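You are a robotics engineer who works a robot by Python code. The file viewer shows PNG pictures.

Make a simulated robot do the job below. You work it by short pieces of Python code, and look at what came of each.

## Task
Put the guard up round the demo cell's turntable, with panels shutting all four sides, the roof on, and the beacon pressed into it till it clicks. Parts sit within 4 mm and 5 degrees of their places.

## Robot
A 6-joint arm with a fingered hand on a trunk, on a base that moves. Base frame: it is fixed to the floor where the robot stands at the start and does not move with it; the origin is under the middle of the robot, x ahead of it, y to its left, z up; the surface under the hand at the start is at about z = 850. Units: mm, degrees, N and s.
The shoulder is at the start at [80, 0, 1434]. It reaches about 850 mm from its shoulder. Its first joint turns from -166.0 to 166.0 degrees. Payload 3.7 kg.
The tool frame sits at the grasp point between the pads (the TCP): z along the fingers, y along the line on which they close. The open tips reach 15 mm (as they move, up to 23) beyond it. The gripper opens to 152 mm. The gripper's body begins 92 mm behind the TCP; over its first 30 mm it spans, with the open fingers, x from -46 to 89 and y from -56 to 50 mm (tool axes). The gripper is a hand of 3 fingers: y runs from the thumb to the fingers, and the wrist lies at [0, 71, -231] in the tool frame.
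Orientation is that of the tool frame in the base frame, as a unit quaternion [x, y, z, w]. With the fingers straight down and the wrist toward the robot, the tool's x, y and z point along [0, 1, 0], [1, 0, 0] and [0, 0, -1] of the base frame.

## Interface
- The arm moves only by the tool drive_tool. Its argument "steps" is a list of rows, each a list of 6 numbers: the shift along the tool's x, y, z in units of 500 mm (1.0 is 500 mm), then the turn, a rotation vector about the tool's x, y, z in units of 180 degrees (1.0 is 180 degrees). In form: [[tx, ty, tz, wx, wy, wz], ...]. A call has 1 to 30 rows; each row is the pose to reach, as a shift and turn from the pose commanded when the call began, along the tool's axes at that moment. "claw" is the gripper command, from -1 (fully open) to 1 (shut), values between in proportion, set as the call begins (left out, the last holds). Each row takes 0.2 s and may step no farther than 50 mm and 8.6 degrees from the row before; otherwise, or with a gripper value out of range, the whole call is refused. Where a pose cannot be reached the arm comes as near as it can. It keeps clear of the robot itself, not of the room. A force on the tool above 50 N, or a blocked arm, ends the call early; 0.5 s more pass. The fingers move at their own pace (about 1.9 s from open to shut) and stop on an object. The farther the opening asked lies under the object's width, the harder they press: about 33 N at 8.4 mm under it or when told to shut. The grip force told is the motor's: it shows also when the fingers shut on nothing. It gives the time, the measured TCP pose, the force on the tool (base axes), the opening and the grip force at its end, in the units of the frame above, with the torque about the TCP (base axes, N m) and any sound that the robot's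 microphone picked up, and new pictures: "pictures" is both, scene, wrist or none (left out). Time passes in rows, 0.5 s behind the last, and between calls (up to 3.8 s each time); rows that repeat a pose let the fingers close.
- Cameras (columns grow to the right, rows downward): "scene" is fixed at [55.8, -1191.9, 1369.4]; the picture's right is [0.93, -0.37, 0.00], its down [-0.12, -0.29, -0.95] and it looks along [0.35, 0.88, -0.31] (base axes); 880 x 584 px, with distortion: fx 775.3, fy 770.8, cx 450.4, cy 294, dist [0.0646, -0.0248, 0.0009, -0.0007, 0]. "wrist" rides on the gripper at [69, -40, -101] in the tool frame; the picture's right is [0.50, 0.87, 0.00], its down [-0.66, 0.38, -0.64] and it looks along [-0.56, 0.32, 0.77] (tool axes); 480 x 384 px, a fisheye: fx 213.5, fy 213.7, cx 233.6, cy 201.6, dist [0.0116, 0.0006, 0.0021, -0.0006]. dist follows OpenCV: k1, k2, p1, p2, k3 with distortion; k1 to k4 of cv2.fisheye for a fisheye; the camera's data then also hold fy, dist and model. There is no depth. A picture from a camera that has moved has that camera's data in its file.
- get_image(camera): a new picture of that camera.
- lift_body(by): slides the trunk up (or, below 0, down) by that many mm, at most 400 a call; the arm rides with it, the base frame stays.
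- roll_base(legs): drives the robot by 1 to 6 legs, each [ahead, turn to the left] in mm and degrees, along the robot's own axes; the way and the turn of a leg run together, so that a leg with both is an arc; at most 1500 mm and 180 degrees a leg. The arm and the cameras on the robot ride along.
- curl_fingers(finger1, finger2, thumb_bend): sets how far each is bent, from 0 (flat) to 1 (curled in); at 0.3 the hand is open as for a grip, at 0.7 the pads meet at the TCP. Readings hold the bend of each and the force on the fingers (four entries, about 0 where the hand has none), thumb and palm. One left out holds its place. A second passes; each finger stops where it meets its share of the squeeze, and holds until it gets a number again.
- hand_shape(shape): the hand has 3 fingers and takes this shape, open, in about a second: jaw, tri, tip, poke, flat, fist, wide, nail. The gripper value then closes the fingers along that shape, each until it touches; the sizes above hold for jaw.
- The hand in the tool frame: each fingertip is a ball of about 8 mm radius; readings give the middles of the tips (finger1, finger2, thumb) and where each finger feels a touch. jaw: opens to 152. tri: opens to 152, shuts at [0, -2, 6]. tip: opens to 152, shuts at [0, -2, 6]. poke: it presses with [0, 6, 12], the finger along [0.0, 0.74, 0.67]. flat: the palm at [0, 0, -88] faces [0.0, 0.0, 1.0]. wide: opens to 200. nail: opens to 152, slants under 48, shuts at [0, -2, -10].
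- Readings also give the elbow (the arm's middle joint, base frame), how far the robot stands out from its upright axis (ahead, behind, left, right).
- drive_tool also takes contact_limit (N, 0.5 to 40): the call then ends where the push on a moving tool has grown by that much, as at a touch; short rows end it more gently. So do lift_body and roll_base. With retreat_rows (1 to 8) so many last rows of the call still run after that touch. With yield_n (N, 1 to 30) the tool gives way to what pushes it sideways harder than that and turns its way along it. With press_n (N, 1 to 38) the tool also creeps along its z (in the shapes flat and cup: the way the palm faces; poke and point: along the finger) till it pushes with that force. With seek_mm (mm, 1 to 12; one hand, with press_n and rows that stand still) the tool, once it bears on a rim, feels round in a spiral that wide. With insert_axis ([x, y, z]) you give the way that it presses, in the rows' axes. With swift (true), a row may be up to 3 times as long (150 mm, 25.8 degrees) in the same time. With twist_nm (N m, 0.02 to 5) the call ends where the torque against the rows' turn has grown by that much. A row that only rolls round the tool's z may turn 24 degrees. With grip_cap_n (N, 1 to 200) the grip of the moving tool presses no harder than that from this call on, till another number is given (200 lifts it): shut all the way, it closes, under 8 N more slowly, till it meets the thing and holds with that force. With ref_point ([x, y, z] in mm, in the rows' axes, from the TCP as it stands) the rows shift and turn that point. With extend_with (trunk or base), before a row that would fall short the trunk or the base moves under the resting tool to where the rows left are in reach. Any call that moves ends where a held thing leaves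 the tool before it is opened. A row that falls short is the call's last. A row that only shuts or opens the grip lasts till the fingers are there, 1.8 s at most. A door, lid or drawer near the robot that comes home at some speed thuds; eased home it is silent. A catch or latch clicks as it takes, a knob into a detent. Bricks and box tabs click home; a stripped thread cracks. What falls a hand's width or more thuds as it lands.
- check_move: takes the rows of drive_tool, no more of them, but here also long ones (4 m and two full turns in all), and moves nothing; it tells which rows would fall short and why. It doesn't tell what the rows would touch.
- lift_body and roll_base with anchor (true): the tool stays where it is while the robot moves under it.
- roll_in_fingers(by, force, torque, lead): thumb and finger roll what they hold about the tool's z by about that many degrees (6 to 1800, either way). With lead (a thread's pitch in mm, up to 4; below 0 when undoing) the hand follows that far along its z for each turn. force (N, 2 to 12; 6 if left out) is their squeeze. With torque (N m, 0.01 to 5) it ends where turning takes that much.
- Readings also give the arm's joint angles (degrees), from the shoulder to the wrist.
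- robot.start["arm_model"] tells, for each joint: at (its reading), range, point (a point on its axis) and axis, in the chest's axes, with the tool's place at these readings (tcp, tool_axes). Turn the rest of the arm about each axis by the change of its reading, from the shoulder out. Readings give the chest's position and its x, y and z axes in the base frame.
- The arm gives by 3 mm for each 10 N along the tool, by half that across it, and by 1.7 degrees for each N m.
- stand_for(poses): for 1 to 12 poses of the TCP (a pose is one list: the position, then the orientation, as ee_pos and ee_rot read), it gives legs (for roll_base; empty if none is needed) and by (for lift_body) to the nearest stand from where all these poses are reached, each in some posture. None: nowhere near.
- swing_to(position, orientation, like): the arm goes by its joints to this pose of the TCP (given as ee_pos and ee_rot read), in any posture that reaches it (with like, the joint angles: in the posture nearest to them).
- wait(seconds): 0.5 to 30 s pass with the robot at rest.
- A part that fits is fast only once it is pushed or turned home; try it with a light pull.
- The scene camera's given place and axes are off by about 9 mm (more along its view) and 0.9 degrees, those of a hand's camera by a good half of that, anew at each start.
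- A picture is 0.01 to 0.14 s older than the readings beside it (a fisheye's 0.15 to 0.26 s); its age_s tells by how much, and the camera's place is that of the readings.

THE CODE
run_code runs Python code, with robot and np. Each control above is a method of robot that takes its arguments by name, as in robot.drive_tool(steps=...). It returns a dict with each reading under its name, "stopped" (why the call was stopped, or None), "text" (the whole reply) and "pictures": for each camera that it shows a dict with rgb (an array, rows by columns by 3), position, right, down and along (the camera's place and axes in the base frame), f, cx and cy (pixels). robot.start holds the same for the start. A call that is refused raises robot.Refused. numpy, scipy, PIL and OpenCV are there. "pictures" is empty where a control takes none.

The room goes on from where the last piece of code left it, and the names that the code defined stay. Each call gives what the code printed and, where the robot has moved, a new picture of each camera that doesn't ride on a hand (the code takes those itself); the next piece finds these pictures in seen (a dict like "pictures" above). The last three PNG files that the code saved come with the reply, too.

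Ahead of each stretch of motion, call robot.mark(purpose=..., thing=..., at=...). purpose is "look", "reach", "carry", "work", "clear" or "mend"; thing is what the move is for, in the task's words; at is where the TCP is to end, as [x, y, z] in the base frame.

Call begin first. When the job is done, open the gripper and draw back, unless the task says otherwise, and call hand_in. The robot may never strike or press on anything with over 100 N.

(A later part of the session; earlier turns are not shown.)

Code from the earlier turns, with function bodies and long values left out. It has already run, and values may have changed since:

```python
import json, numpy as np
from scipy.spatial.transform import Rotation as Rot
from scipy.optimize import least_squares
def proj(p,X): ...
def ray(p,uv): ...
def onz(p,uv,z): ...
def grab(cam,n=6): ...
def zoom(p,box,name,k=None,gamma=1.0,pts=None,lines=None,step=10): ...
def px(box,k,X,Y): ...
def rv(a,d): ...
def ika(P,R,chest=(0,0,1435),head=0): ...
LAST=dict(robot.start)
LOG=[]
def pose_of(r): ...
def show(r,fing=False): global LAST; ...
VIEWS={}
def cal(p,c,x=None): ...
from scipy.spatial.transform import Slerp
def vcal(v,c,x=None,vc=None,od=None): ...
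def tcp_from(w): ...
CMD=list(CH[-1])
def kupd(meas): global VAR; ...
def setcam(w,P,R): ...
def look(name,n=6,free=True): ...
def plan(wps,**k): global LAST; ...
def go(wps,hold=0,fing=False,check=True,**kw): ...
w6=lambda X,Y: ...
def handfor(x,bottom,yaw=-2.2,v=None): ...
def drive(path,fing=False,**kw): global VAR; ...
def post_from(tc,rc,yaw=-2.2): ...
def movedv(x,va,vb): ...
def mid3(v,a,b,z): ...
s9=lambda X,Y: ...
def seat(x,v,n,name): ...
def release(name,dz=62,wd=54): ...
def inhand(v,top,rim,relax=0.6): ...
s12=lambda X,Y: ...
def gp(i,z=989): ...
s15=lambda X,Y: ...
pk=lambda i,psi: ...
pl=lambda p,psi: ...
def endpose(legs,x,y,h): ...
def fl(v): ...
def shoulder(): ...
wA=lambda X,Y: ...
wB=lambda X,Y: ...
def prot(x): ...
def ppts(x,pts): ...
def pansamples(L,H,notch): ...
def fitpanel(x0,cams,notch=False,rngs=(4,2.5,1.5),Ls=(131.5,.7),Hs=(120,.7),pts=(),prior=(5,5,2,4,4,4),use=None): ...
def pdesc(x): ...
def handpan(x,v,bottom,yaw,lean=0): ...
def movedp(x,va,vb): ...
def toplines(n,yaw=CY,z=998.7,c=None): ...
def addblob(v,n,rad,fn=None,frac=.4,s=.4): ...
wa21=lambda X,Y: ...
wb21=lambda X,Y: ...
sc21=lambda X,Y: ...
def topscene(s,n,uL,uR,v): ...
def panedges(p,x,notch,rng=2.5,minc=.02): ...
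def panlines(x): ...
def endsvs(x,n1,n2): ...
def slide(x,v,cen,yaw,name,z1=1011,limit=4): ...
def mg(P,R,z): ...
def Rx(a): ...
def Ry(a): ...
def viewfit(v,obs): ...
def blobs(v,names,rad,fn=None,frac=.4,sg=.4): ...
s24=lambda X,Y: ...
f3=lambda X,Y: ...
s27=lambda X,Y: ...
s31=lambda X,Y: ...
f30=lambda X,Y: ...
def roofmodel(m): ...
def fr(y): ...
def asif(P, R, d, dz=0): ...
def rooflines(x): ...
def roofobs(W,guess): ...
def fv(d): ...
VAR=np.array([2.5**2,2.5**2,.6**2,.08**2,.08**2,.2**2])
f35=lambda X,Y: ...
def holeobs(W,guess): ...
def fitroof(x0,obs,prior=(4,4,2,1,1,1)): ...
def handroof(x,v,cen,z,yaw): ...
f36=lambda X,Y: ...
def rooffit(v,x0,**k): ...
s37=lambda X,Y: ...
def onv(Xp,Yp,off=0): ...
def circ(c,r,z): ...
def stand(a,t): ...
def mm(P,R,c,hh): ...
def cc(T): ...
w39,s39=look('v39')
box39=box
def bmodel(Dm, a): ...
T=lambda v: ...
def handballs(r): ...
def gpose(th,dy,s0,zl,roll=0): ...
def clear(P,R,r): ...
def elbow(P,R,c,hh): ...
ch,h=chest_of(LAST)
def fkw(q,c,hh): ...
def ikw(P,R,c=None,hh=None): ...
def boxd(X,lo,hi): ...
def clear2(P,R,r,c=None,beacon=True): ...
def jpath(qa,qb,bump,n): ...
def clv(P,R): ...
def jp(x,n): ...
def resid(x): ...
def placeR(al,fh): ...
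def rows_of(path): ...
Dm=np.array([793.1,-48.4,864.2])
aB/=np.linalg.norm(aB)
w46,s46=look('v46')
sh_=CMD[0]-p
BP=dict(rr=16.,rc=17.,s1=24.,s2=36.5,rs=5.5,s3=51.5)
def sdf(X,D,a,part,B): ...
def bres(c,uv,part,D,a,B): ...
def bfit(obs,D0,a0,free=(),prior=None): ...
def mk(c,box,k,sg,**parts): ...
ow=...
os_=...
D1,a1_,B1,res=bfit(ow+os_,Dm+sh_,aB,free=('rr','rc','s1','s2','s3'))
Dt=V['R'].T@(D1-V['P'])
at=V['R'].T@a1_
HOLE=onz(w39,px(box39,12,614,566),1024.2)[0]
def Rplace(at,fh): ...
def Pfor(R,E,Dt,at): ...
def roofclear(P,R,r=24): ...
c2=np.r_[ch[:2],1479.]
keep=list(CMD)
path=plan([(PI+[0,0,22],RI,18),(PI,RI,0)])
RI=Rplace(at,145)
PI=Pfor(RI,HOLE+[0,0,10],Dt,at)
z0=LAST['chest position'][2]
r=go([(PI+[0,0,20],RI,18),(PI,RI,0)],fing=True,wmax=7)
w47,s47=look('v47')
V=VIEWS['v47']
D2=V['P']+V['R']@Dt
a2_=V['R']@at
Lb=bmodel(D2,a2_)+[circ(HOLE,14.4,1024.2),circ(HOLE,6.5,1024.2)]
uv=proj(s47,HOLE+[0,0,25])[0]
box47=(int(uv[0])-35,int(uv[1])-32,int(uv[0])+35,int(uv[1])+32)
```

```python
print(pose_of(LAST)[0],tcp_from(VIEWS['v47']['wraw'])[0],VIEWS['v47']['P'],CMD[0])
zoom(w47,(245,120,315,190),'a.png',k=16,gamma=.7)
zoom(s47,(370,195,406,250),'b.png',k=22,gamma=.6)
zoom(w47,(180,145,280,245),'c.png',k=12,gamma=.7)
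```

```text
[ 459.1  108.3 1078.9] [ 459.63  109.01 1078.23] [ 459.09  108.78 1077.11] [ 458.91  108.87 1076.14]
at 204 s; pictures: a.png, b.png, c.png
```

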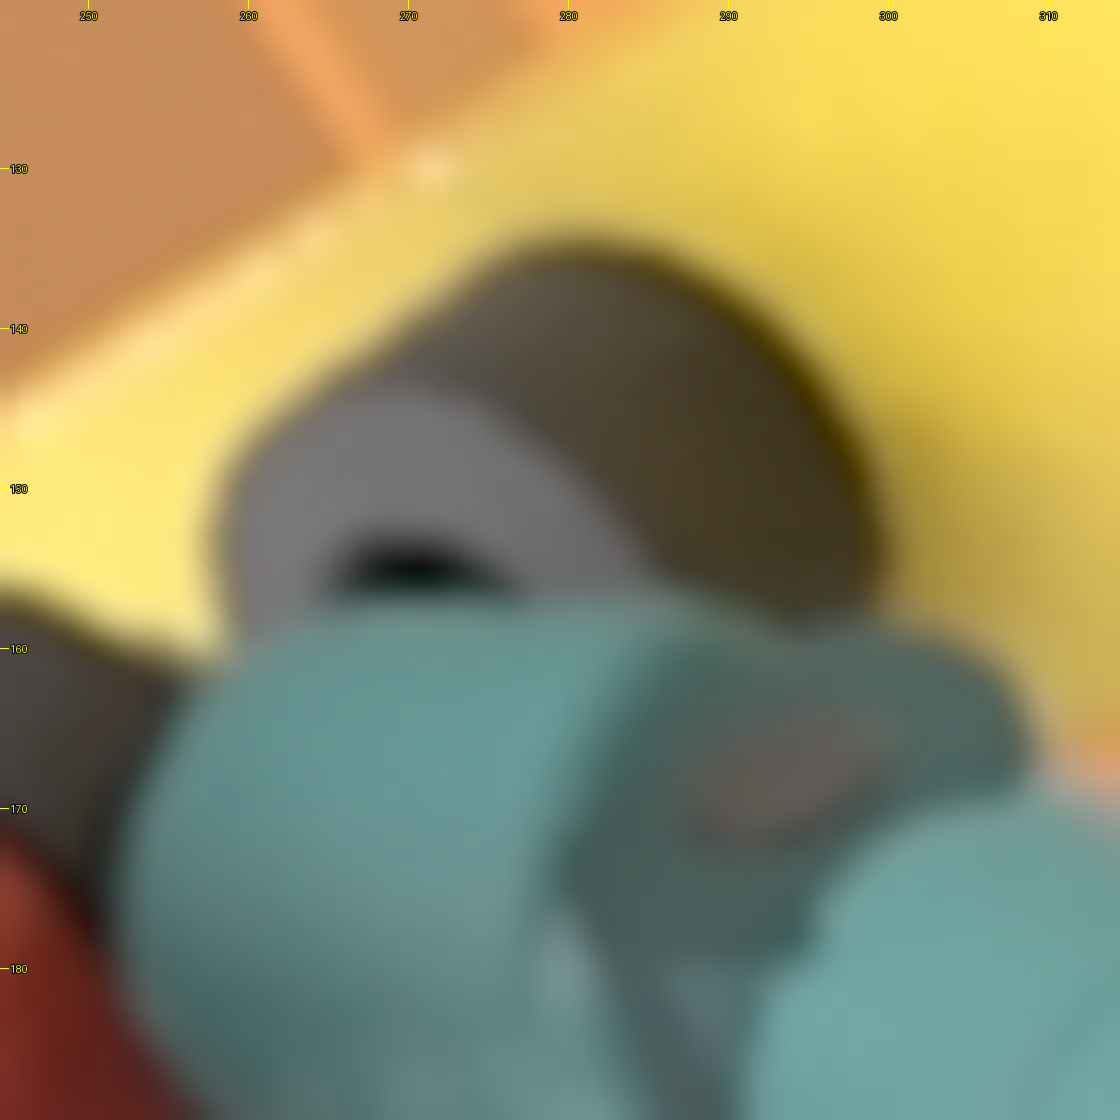

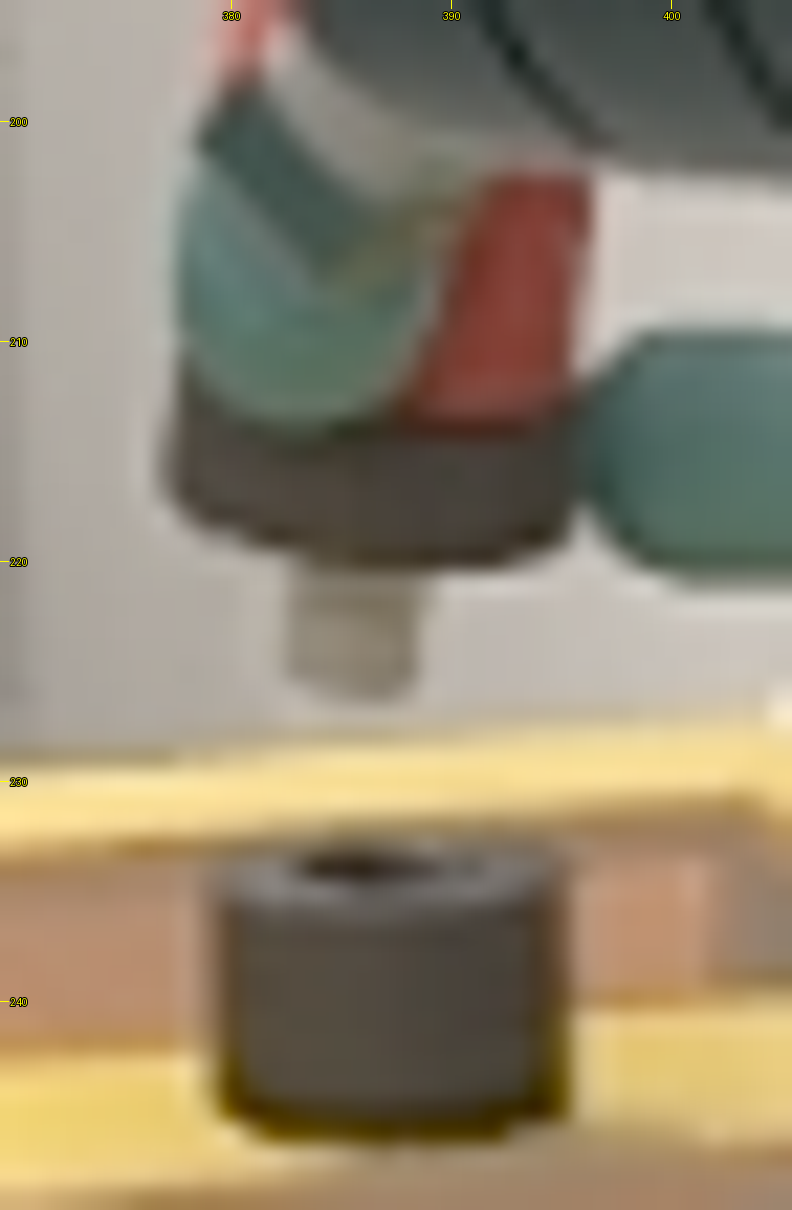

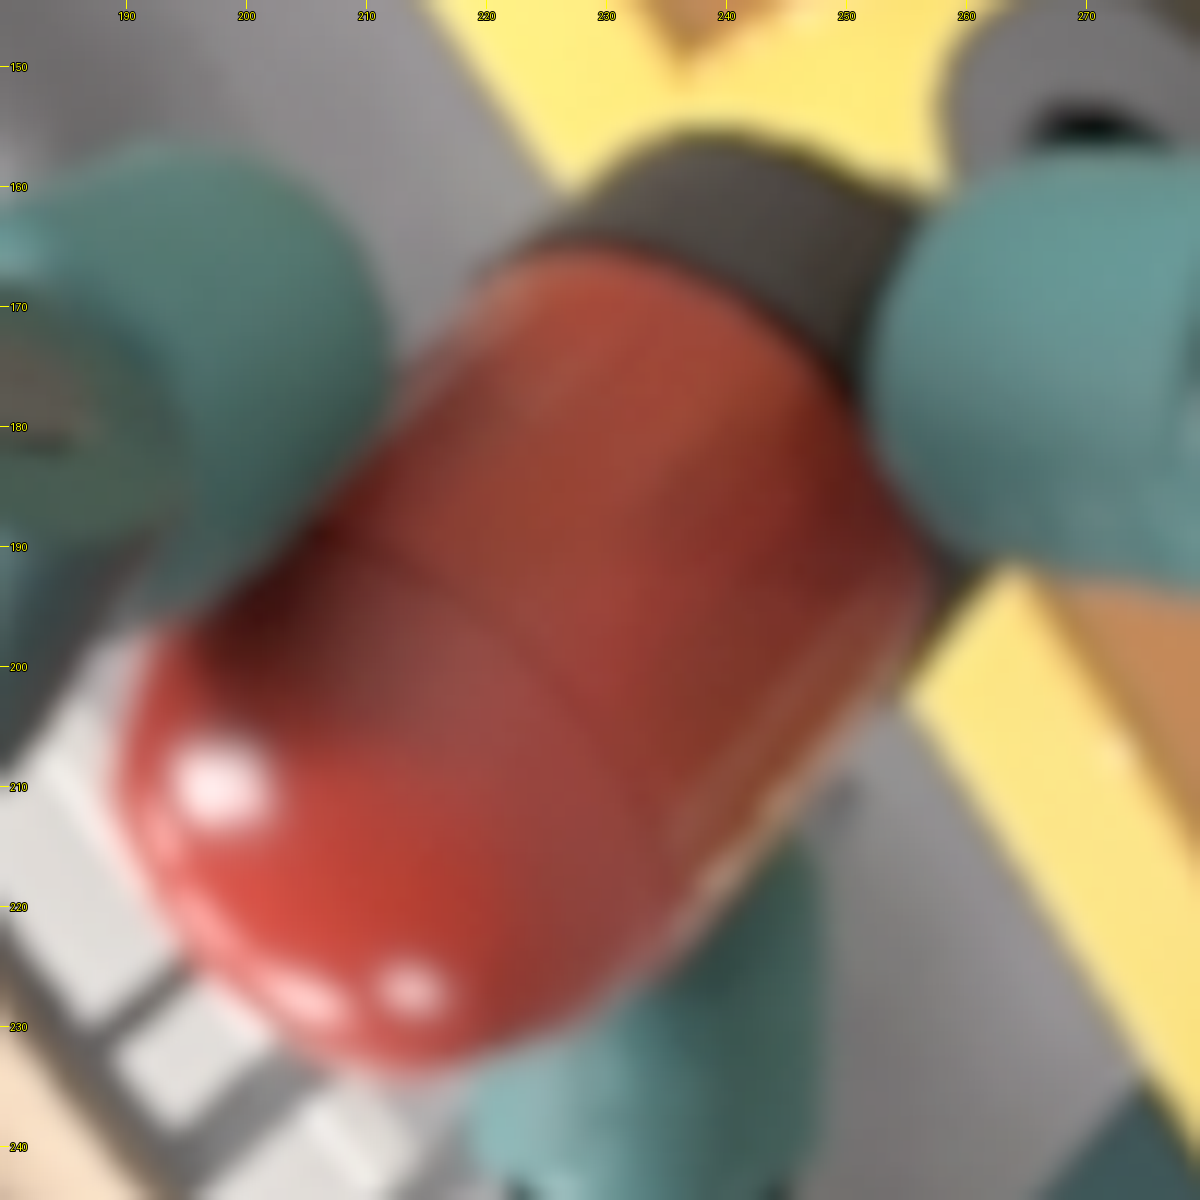

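```python
V=VIEWS['v47'];V['P']=np.array([459.1,108.7,1078.2]);V['w']=setcam(V['wraw'],V['P'],V['R']);w47=vcal('v47','w')
CMD[0]=V['P'].copy();CMD[1]=V['R'].copy()
def bossfit(obs,H0):
    keep=dict(BP);out=None
    def f(x):
        B=dict(BP,s1=0.,s2=19.4,rc=14.4+x[3]);D=H0+x[:3];a=np.array([0,0,-1.]);o=[]
        for c,part,uv,sg in obs:
            if part=='hole':o+=list((proj(c,D)[0]-uv)/sg)
            elif part=='top':o+=[e/sg for e in bres(c,uv,'ring2',D,a,dict(B,s2=0.))]
            elif part=='holering':o+=[e/sg for e in bres(c,uv,'ring2',D,a,dict(B,s2=0.,rc=6.4))]
            else:o+=[e/sg for e in bres(c,uv,'col',D,a,B)]
        return np.r_[o,x[:3]/2,x[3]/.5]
    s=least_squares(f,np.zeros(4),loss='soft_l1',jac='3-point');print('boss',s.x,s.fun.round(1));return H0+s.x[:3]
ob=mk(w47,(245,120),16,.6,col=[(218,620),(208,540),(235,455),(320,385),(450,285),(520,240),(590,228),(700,265),(800,350),(865,450),(893,550)],top=[(410,380),(480,398),(570,465),(650,560)],holering=[(410,532),(330,570),(490,565)])
ob+=mk(s47,(370,195),22,.3,col=[(213,980),(572,980),(216,1080),(573,1080),(390,1143)],hole=[(385,868)])
H2=bossfit(ob,HOLE)
ow=mk(w47,(180,145),12,.7,red=[(150,650),(112,770),(135,880),(200,975),(300,1045),(400,1080),(490,1060),(580,1025),(670,945),(770,835),(860,730),(400,385),(450,325)],col=[(500,250),(570,195),(640,145),(720,125),(800,147),(990,585),(930,660)],ring1=[(540,250),(610,245),(700,280),(780,335),(850,410),(930,560)])
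os_=mk(s47,(370,195),22,.35,red=[(597,200),(578,350)],col=[(178,370),(158,470),(200,525),(290,555),(450,575),(540,560)],stem=[(285,600),(285,660),(422,600),(417,670),(355,703)],ring1=[(420,440),(500,435)])
D2,a2_,B2,res=bfit(ow+os_,D2,a2_,free=('rr','rc','s1','s2','s3'))
E2=D2+a2_*B2['s3'];print(D2,a2_,B2,res);print('stem end',E2,'hole',H2,'off',E2-H2,'tilt',np.degrees(np.arccos(-a2_[2])))
Dt2=V['R'].T@(D2-V['P']);at2=V['R'].T@a2_;print(Dt2,at2,np.degrees(np.arccos(at2[2])))
Lb=bmodel(D2,a2_)+[circ(H2,14.4,H2[2]),circ(H2,14.4,H2[2]-19.4),circ(H2,6.5,H2[2])]
zoom(w47,(170,120,310,245),'a.png',k=9,lines=Lb,gamma=.7)
zoom(s47,(370,185,406,250),'b.png',k=18,lines=Lb,gamma=.6)
```

```text
boss [ 0.32 -0.57  0.01  0.15] [ 0.1  0.1 -0.3 -1.  -0.4 -0.2 -0.1 -0.4 -0.6 -0.3  0.5  0.4  0.9  0.4  0.4  0.1  1.3  0.1 -0.   0.1 -0.1 -0.  -0.2  0.7  0.2  0.2 -0.3  0.   0.3]
[ 451.9   110.03 1089.19] [-0.08  0.09 -0.99] {'rr': np.float64(15.732328019965394), 'rc': np.float64(16.62679802553058), 's1': np.float64(24.441991778013314), 's2': np.float64(36.22418439157577), 'rs': 5.5, 's3': np.float64(50.87786212998459)} [-0.9  0.7  0.4 -0.1 -0.4  0.7 -0.9 -0.8 -0.6  0.3  0.7 -1.2  0.1  0.8  0.1 -0.5 -0.1 -0.3  0.   0.   0.7  0.6  0.3  0.7  1.1  0.1  1.1  0.4 -1.2
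  0.3 -0.7 -0.5  0.2  0.1  0.4 -0.3 -0.4 -0.2 -0.2  1.3  1.1]
stem end [ 447.67  114.54 1038.69] hole [ 449.26  109.63 1024.21] off [-1.59  4.9  14.48] tilt 6.977155001294514
[-10.48  -7.14  -3.67] [0.4  0.41 0.82] 35.38663580672512
at 204 s; pictures: a.png, b.png
```

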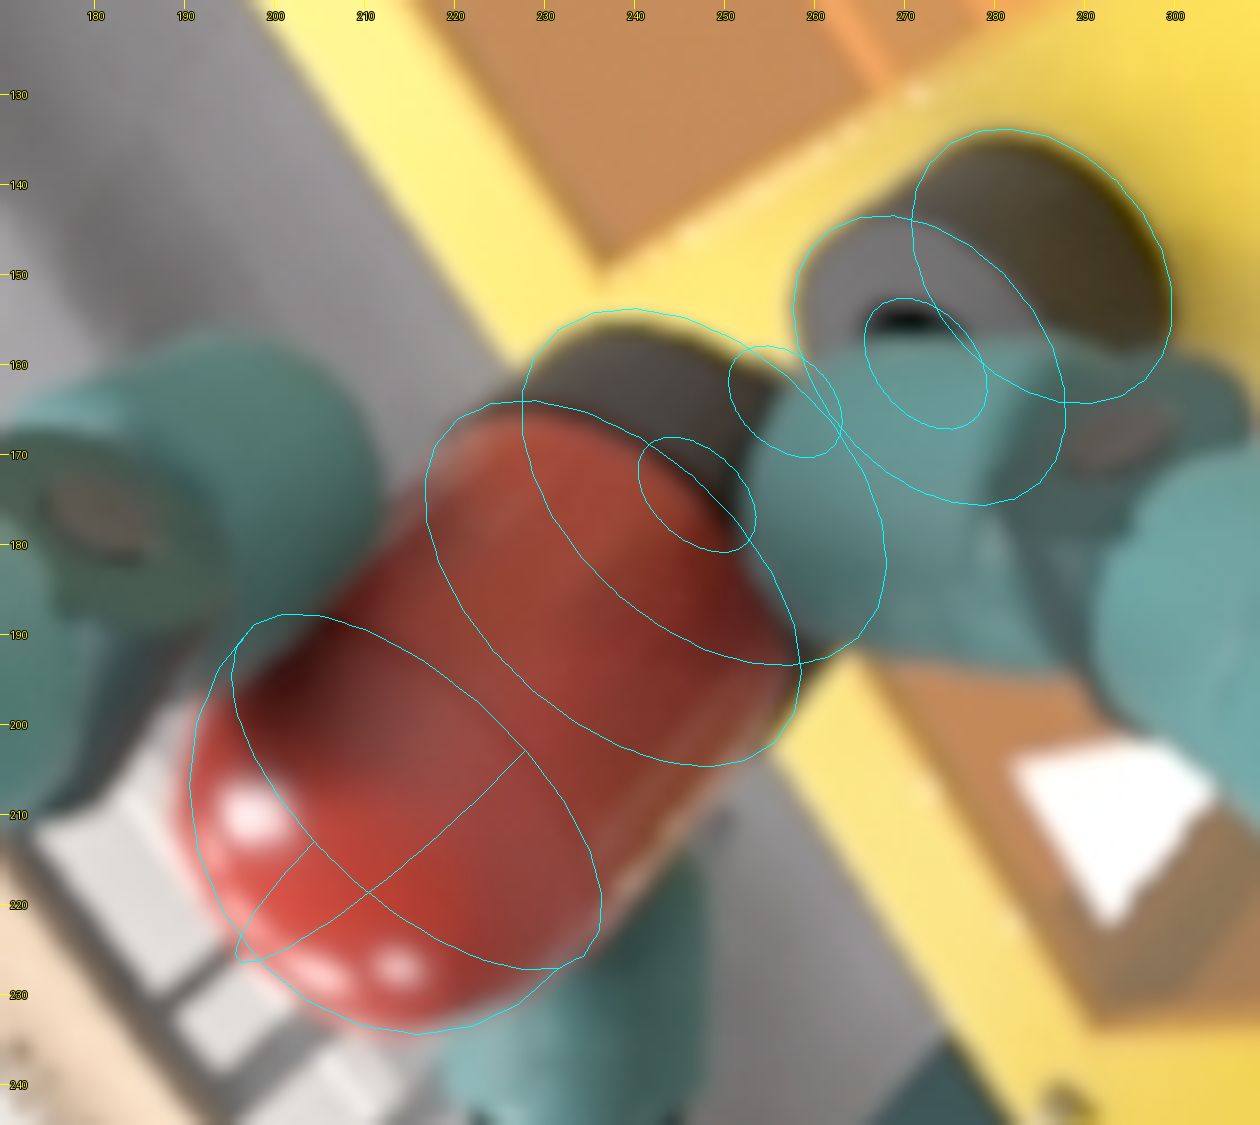

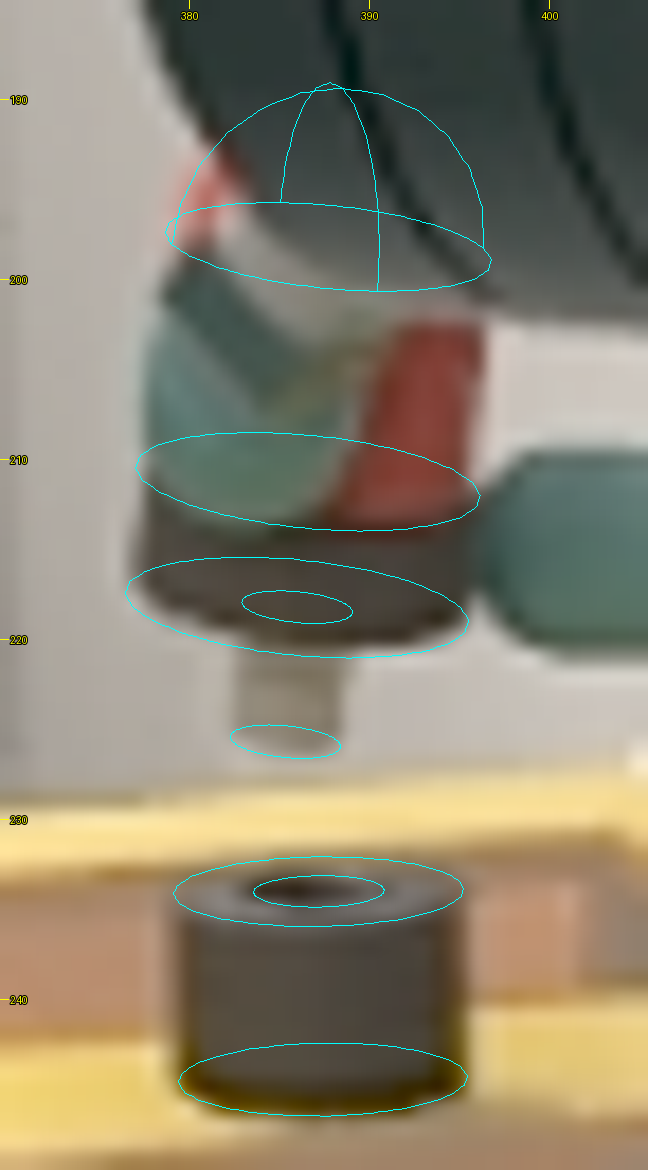

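```python
Dt,at=Dt2,at2;HOLE=np.array([449.2,109.8,1024.2])
RI=Rot.align_vectors([[0,0,-1.]],[a2_])[0].as_matrix()@CMD[1];PI=Pfor(RI,HOLE+[0,0,3],Dt,at)
print(PI,CMD[0])
Rm=Slerp([0,1],Rot.from_matrix(np.array([CMD[1],RI])))
E0=CMD[0]+CMD[1]@(Dt+at*51);E1=HOLE+[0,0,3]
path=[]
for t,tz in ((.35,.2),(.75,.55),(1,.85),(1,1)):
    R=Rm(t).as_matrix();E=E0+(E1-E0)*[t,t,tz];path.append((Pfor(R,E,Dt,at),R))
r=drive(path,True)
w48,s48=look('v48')
V=VIEWS['v48'];D3=V['P']+V['R']@Dt;a3_=V['R']@at
Lb=bmodel(D3,a3_)+[circ(HOLE,14.5,1024.2),circ(HOLE,14.5,1004.8),circ(HOLE,6.5,1024.2)]
zoom(w48,(180,125,310,245),'a.png',k=10,lines=Lb,gamma=.7)
zoom(s48,(370,195,406,250),'b.png',k=22,lines=Lb,gamma=.6)
zoom(s48,(370,195,406,250),'c.png',k=22,gamma=.6)
```

```text
[ 457.28  107.53 1068.01] [ 459.1  108.7 1078.2]
t=205.0 P=[ 457.4  108.4 1069.1] yaw=276.6 z=[-0.487, 0.32, -0.812] F=[0.1, 0.9, -0.4] T=[0.02, -0.02, 0.01] gap=35.3 grip=6.9 stop=None
   q [-73.6, 29.2, 0.0, 75.5, 65.8, -81.6, 135.1] chest [173.0, -303.3, 1472.8] base [170.7, -305.3, -30.5]
   tips [[19.2, 11.1, 4.7], [-21.0, 12.2, 5.1], [-0.3, -24.4, 4.8]] ff [0.6, 6.8, 0.1, 0.1, 7.1, 0.0] bend [0.63, 0.62, 0.61]
    {'touch': [[14.6, 7.8, 9.3], [-15.7, 9.2, 5.8], [-3.0, -19.0, 4.2]], "joints allow a turn about the tool's z of": [30.0, -60.0]}
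   cmd [ 457.3   107.69 1068.21] 276.7
at 205 s; pictures: scene, a.png, b.png, c.png
```

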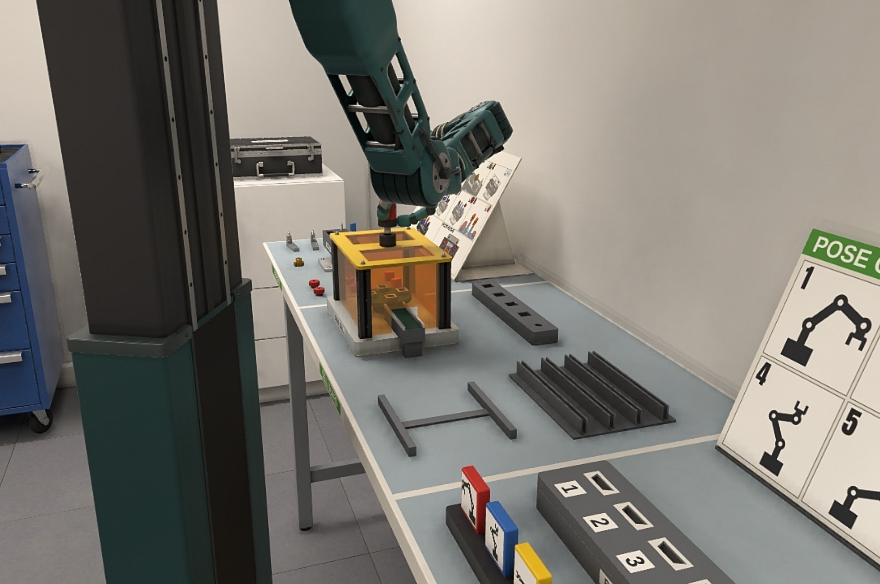

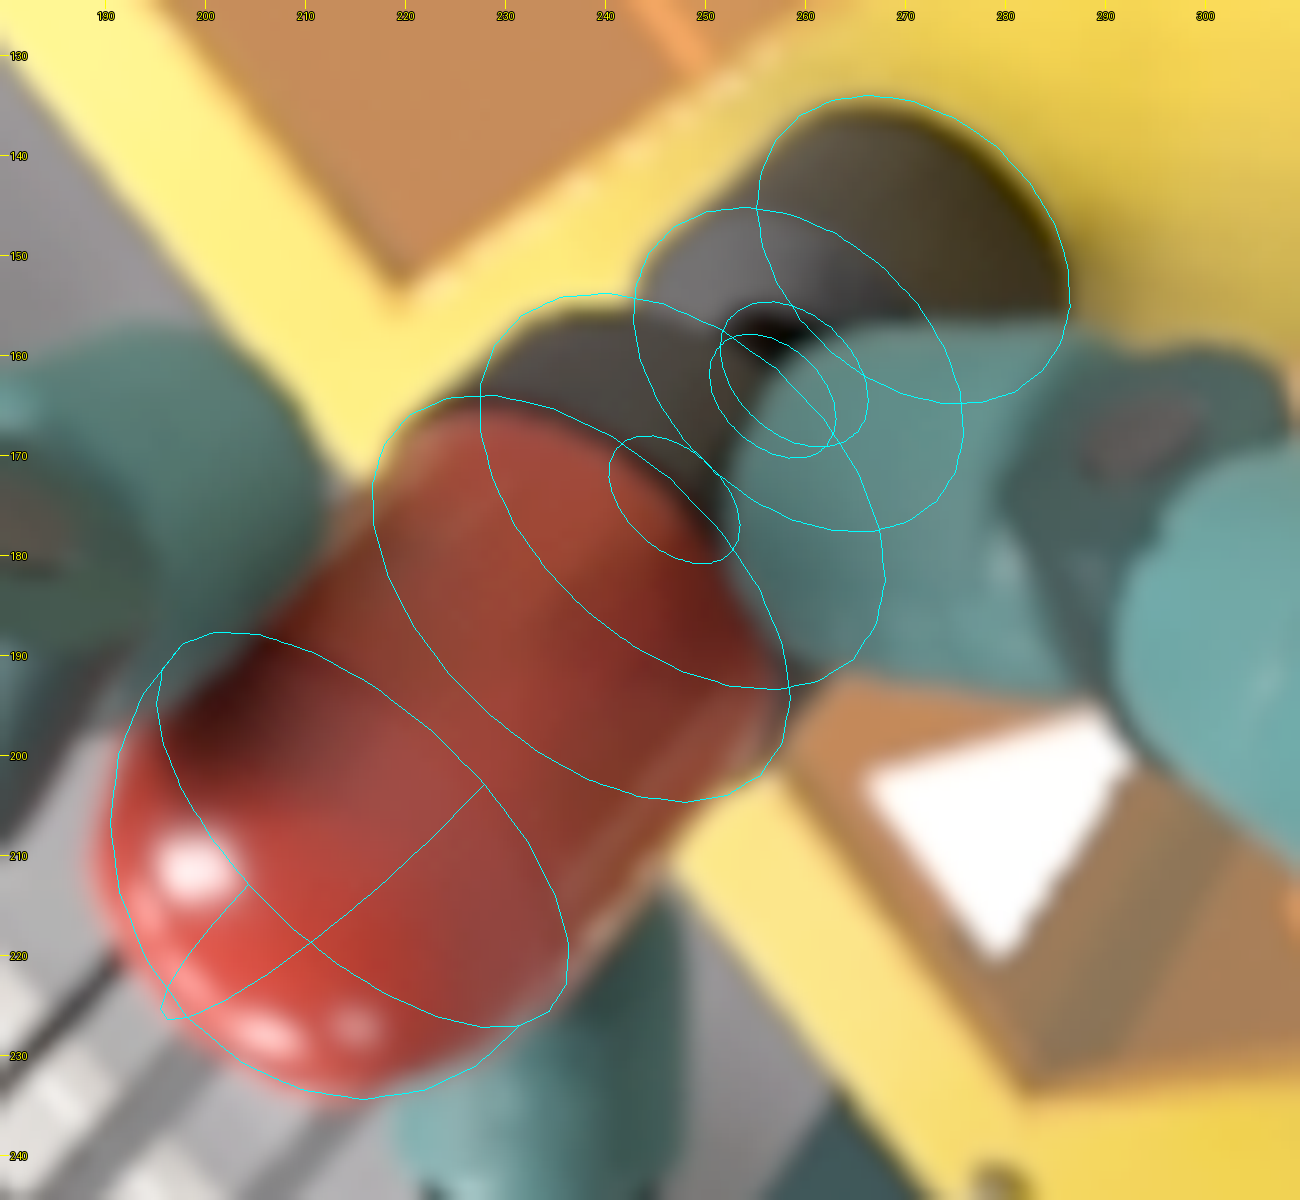

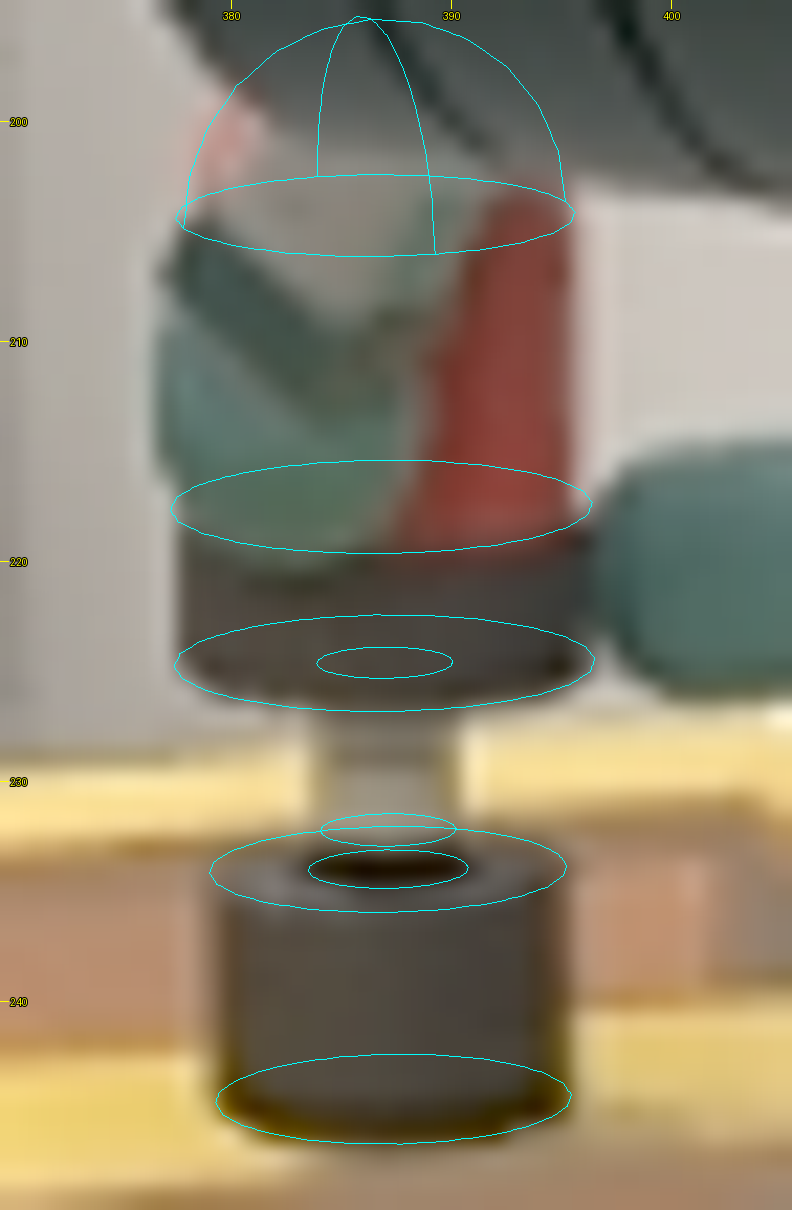

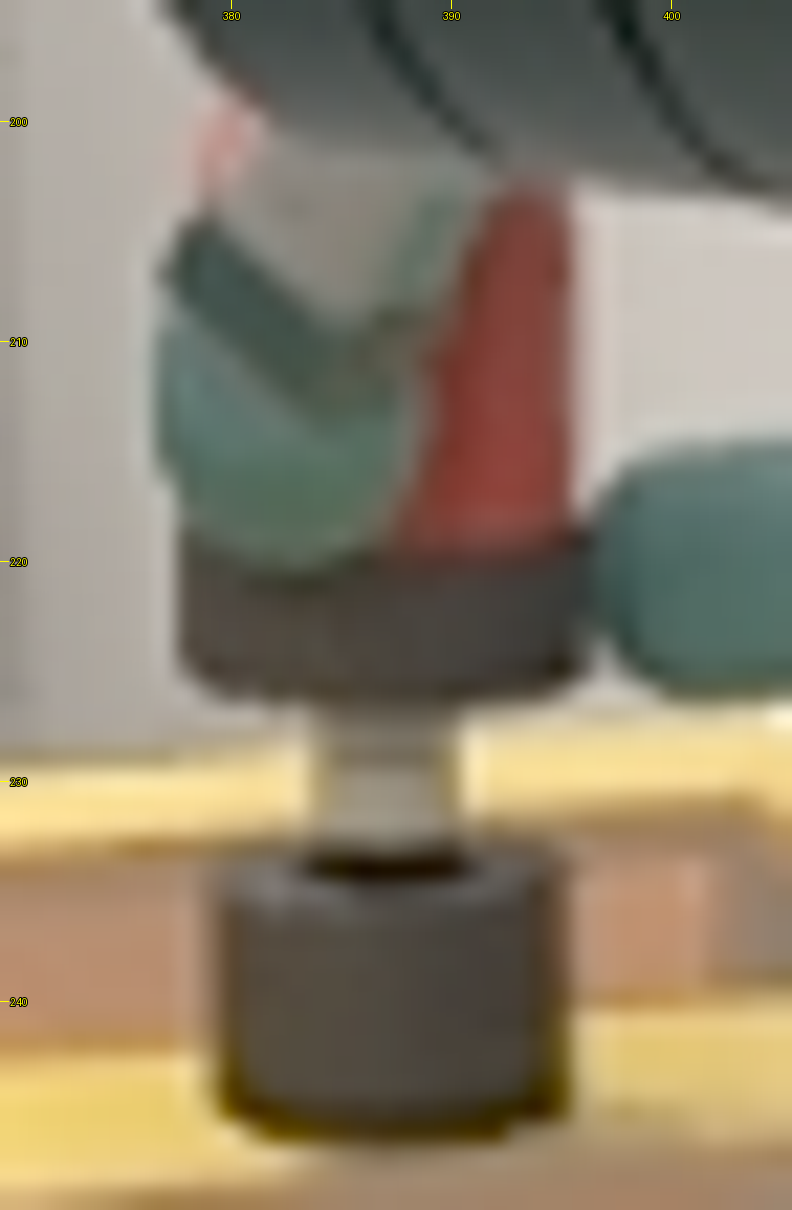

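```python
p=CMD[0].copy();ZI=p[2]
robot.mark(purpose='carry',thing='beacon',at=(p-[0,0,17]).tolist())
r=drive([(p-[0,0,d],CMD[1]) for d in (2,4,6,8,10,12,14,16,18)],True,contact_limit=4)
print('down',ZI-r['ee_pos'][2]);print([l for l in r['text'].split('\n') if 'sound' in l or 'click' in l or 'stop' in l])
w49,s49=look('v49',free=False)
V=VIEWS['v49'];D3=V['P']+V['R']@Dt;a3_=V['R']@at
Lb=bmodel(D3,a3_)+[circ(HOLE,14.5,1024.2),circ(HOLE,14.5,1004.8)]
zoom(w49,(180,125,310,245),'a.png',k=10,lines=Lb,gamma=.7)
zoom(s49,(370,195,406,250),'c.png',k=22,gamma=.6)
```

```text
t=207.7 P=[ 456.3  107.  1052.6] yaw=276.6 z=[-0.485, 0.319, -0.814] F=[-0.4, 0.5, -1.3] T=[0.03, -0.07, 0.0] gap=35.4 grip=10.4 stop=stopped in row 9: the force on the tool changed by as much as was asked; the commanded pose now lies on the row's line, as far along as the tool got
   q [-73.7, 28.7, 0.0, 72.9, 66.2, -80.3, 132.2] chest [172.9, -303.3, 1472.8] base [170.7, -305.3, -30.5]
   tips [[19.2, 11.1, 4.7], [-21.0, 12.2, 5.1], [-0.3, -24.4, 4.8]] ff [3.2, 9.1, 0.1, 0.0, 9.1, 0.0] bend [0.63, 0.62, 0.61]
    {'touch': [[14.5, 12.0, 12.2], [-17.3, 9.4, 5.6], [-2.7, -19.7, 4.4]], "joints allow a turn about the tool's z of": [30.0, -70.0], 'heard': 'snap', 'stopped in row 9': "the force on the tool changed by as much as was asked; the commanded pose now lies on the row's line, as far along as the tool got"}
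   cmd [ 457.38  107.52 1052.6 ] 276.7
down 15.54161221785489
["stopped in row 9: the force on the tool changed by as much as was asked; the commanded pose now lies on the row's line, as far along as the tool got"]
at 208 s; pictures: scene, a.png, c.png
```

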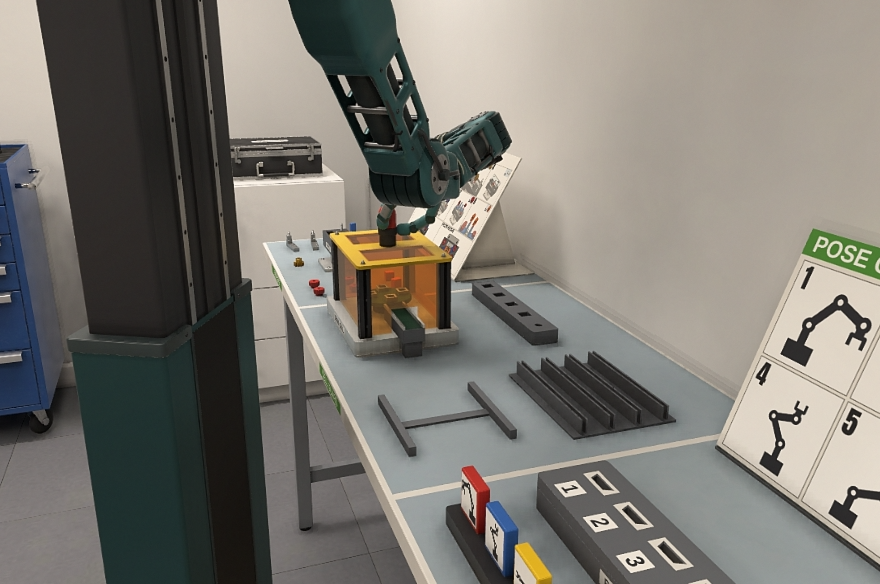

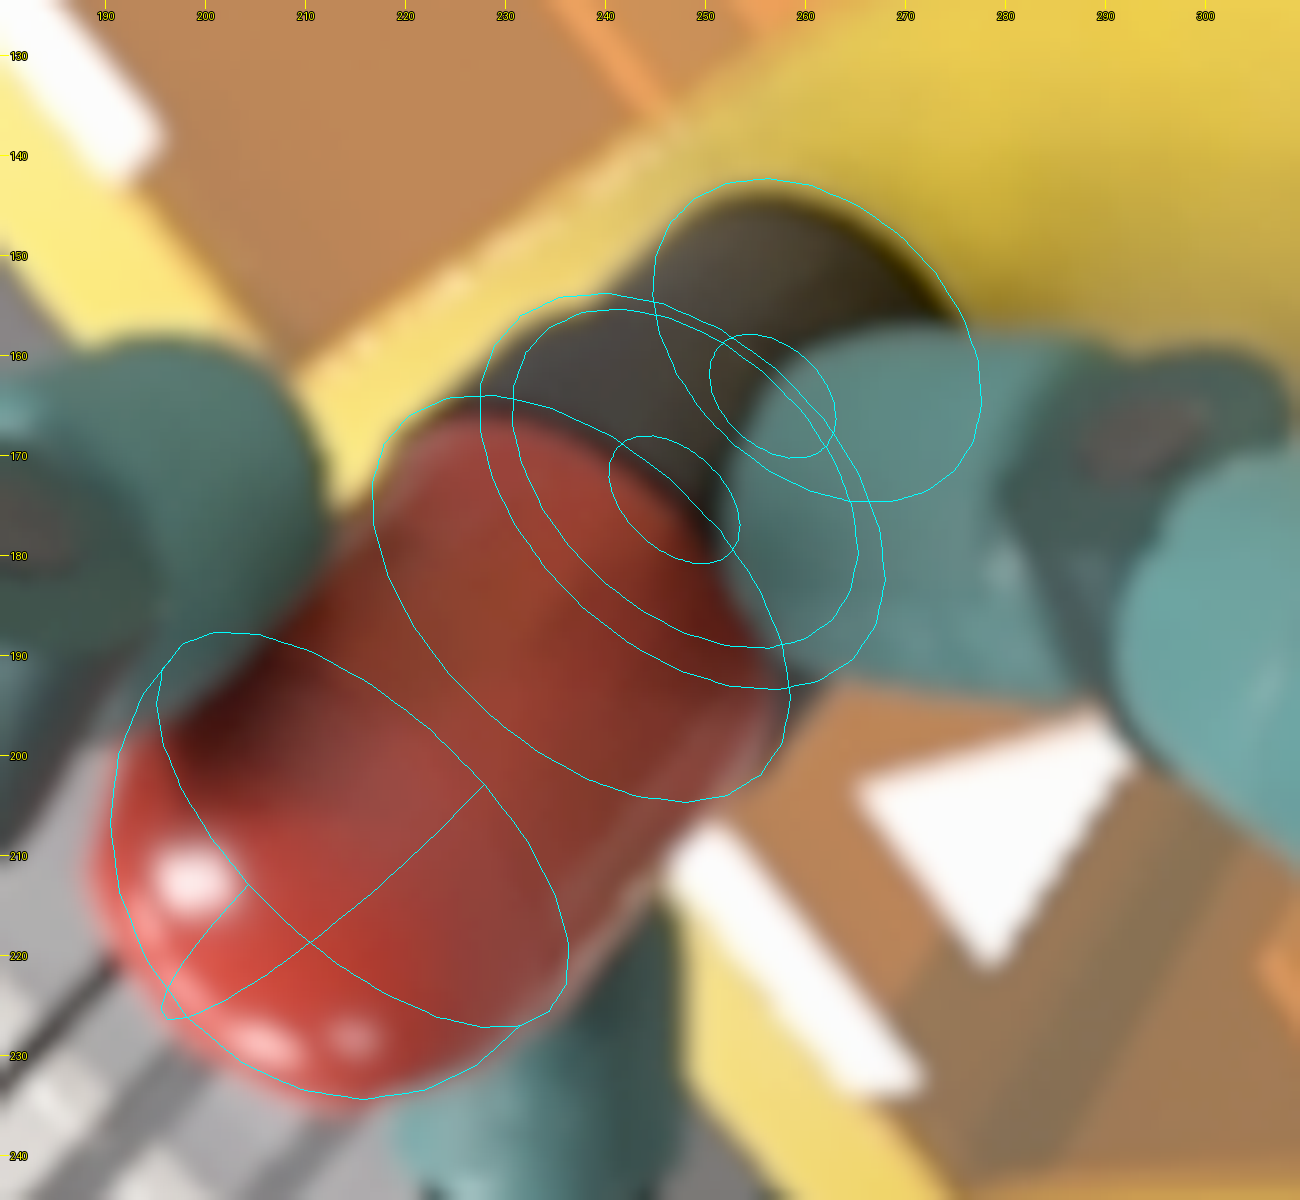

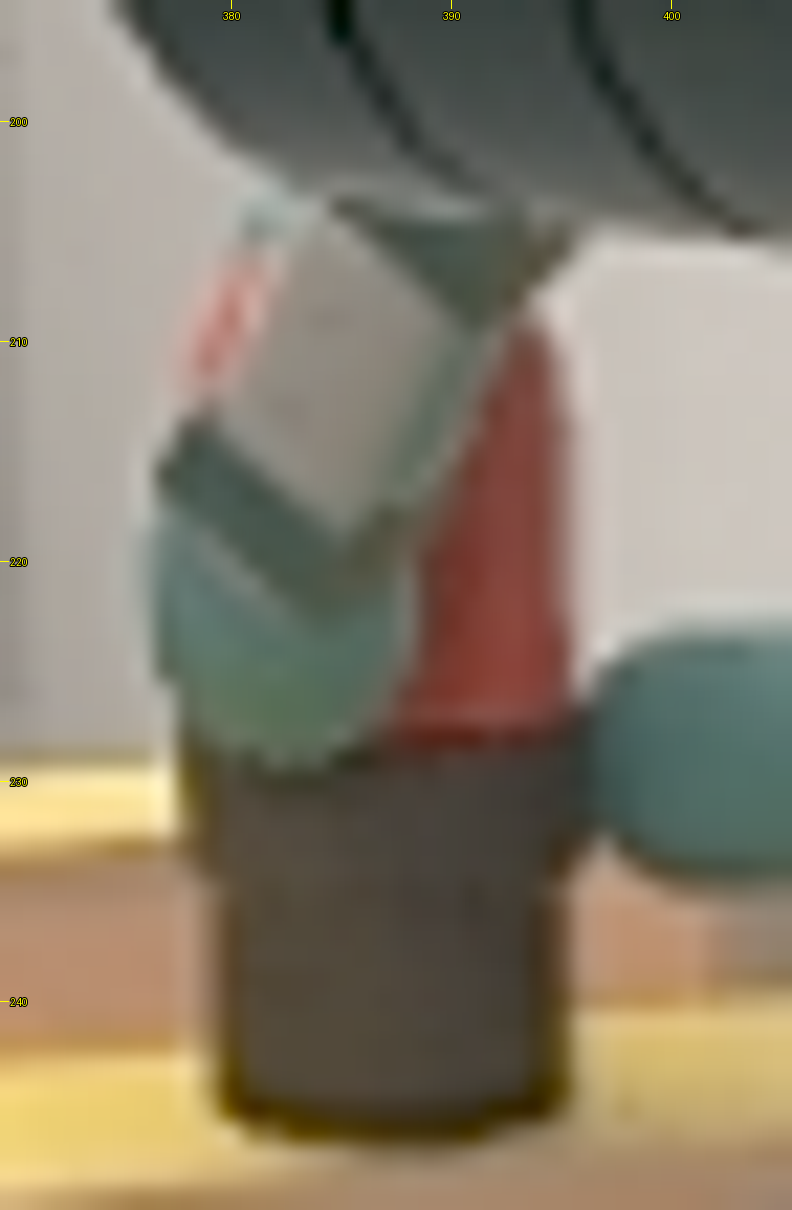

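```python
for l in LOG:
    if 'heard' in l: print(l['clock'],l['heard'],l['ee_pos'])
for l in LOG:
    if 150<l['clock']<181 or l['clock']>196: print(l['clock'],l['ee_pos'],l['ft_force'],l.get('mean force'),l['finger_force'])
```

```text
207.7 snap [456.3, 107.0, 1052.6]
151.9 [514.3, 106.3, 1126.3] [-0.6, -0.2, -2.3] None 10.2
153.9 [513.5, 107.5, 1099.3] [-0.2, -0.2, -1.7] None 10.1
159.6 [514.4, 105.9, 986.4] [-0.2, 0.6, 0.3] None 10.2
161.1 [514.3, 105.8, 986.1] [-0.5, 0.7, 0.7] [-0.02, -0.07, 0.4] 0.1
164.9 [459.2, -413.2, 950.9] [-0.3, -0.7, -0.5] None 0.0
166.5 [385.7, -369.9, 950.9] [-0.5, 0.4, -0.4] None 0.0
167.7 [381.6, -372.8, 905.5] [0.1, 0.6, 0.5] None 0.0
169.1 [382.7, -368.0, 882.8] [-0.3, 0.8, -0.7] None 0.1
171.2 [382.6, -368.0, 882.3] [0.0, -0.8, 0.2] [-0.01, 0.0, -0.1] 17.7
177.0 [453.2, 107.7, 1043.0] [0.2, -0.2, -1.9] None 17.6
178.9 [450.4, 106.6, 1022.8] [-0.1, 1.3, 3.3] None 17.6
180.2 [450.5, 107.1, 1035.0] [0.4, -0.5, 0.7] None 0.0
197.6 [790.9, -57.1, 903.3] [0.6, 0.8, -0.5] None 7.1
200.2 [791.4, -55.2, 1066.3] [0.1, -0.1, -1.4] None 6.9
203.7 [459.1, 108.3, 1078.9] [-0.2, -0.2, -0.5] None 7.6
205.0 [457.4, 108.4, 1069.1] [0.1, 0.9, -0.4] None 6.9
207.7 [456.3, 107.0, 1052.6] [-0.4, 0.5, -1.3] None 10.4
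at 208 s; pictures: none, as the robot has not moved
```

```python
p=CMD[0].copy();R=CMD[1]
robot.mark(purpose='work',thing='beacon',at=(p-[0,0,1.5]).tolist())
r=drive([(p-[0,0,d],R) for d in (1.2,2.4,3.2,3.2,3.2)],True)
sa=grab('scene',6)
r=drive([(p+[0,0,d],R) for d in (-1,0.6,1.0,1.0,1.0,1.0)],True)
sb=grab('scene',6)
zoom(cal(sa,'s'),(365,205,415,255),'a.png',k=20,gamma=.6);zoom(cal(sb,'s'),(365,205,415,255),'b.png',k=20,gamma=.6)
```

```text
t=209.2 P=[ 458.1  105.8 1051.6] yaw=276.5 z=[-0.485, 0.321, -0.814] F=[-1.0, -0.5, 4.3] T=[-0.01, 0.04, 0.0] gap=34.9 grip=10.1 stop=None
   q [-73.5, 28.9, 0.0, 72.3, 66.4, -80.2, 131.8] chest [172.9, -304.0, 1473.9] base [170.7, -305.3, -30.5]
   tips [[19.2, 11.1, 4.7], [-21.0, 12.2, 5.1], [-0.3, -24.4, 4.8]] ff [2.9, 9.1, 0.1, 0.1, 9.0, 0.0] bend [0.63, 0.62, 0.61]
    {'mean force': [-1.4, 0.26, 3.94], 'touch': [[14.0, 10.9, 12.0], [-17.0, 9.0, 5.1], [-3.1, -19.5, 3.6]], "joints allow a turn about the tool's z of": [30.0, -70.0]}
   cmd [ 457.38  107.52 1049.4 ] 276.7
t=210.9 P=[ 457.1  107.6 1052.8] yaw=276.5 z=[-0.487, 0.319, -0.813] F=[-1.2, 0.1, -1.6] T=[0.02, -0.05, -0.02] gap=35.4 grip=6.9 stop=None
   q [-73.6, 28.8, 0.0, 72.9, 66.2, -80.3, 132.2] chest [173.2, -304.9, 1473.7] base [170.7, -305.3, -30.5]
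   tips [[19.7, 10.3, 5.6], [-21.0, 12.2, 5.1], [-0.3, -24.4, 4.8]] ff [0.6, 7.0, 0.1, 0.1, 7.1, 0.0] bend [0.63, 0.62, 0.61]
    {'mean force': [-0.84, -0.05, -0.91], 'touch': [[14.5, 9.0, 9.2], [-16.5, 8.8, 4.9], [-3.1, -18.9, 3.5]], "joints allow a turn about the tool's z of": [30.0, -70.0]}
   cmd [ 457.32  107.54 1053.16] 276.6
at 211 s; pictures: scene, a.png, b.png
```

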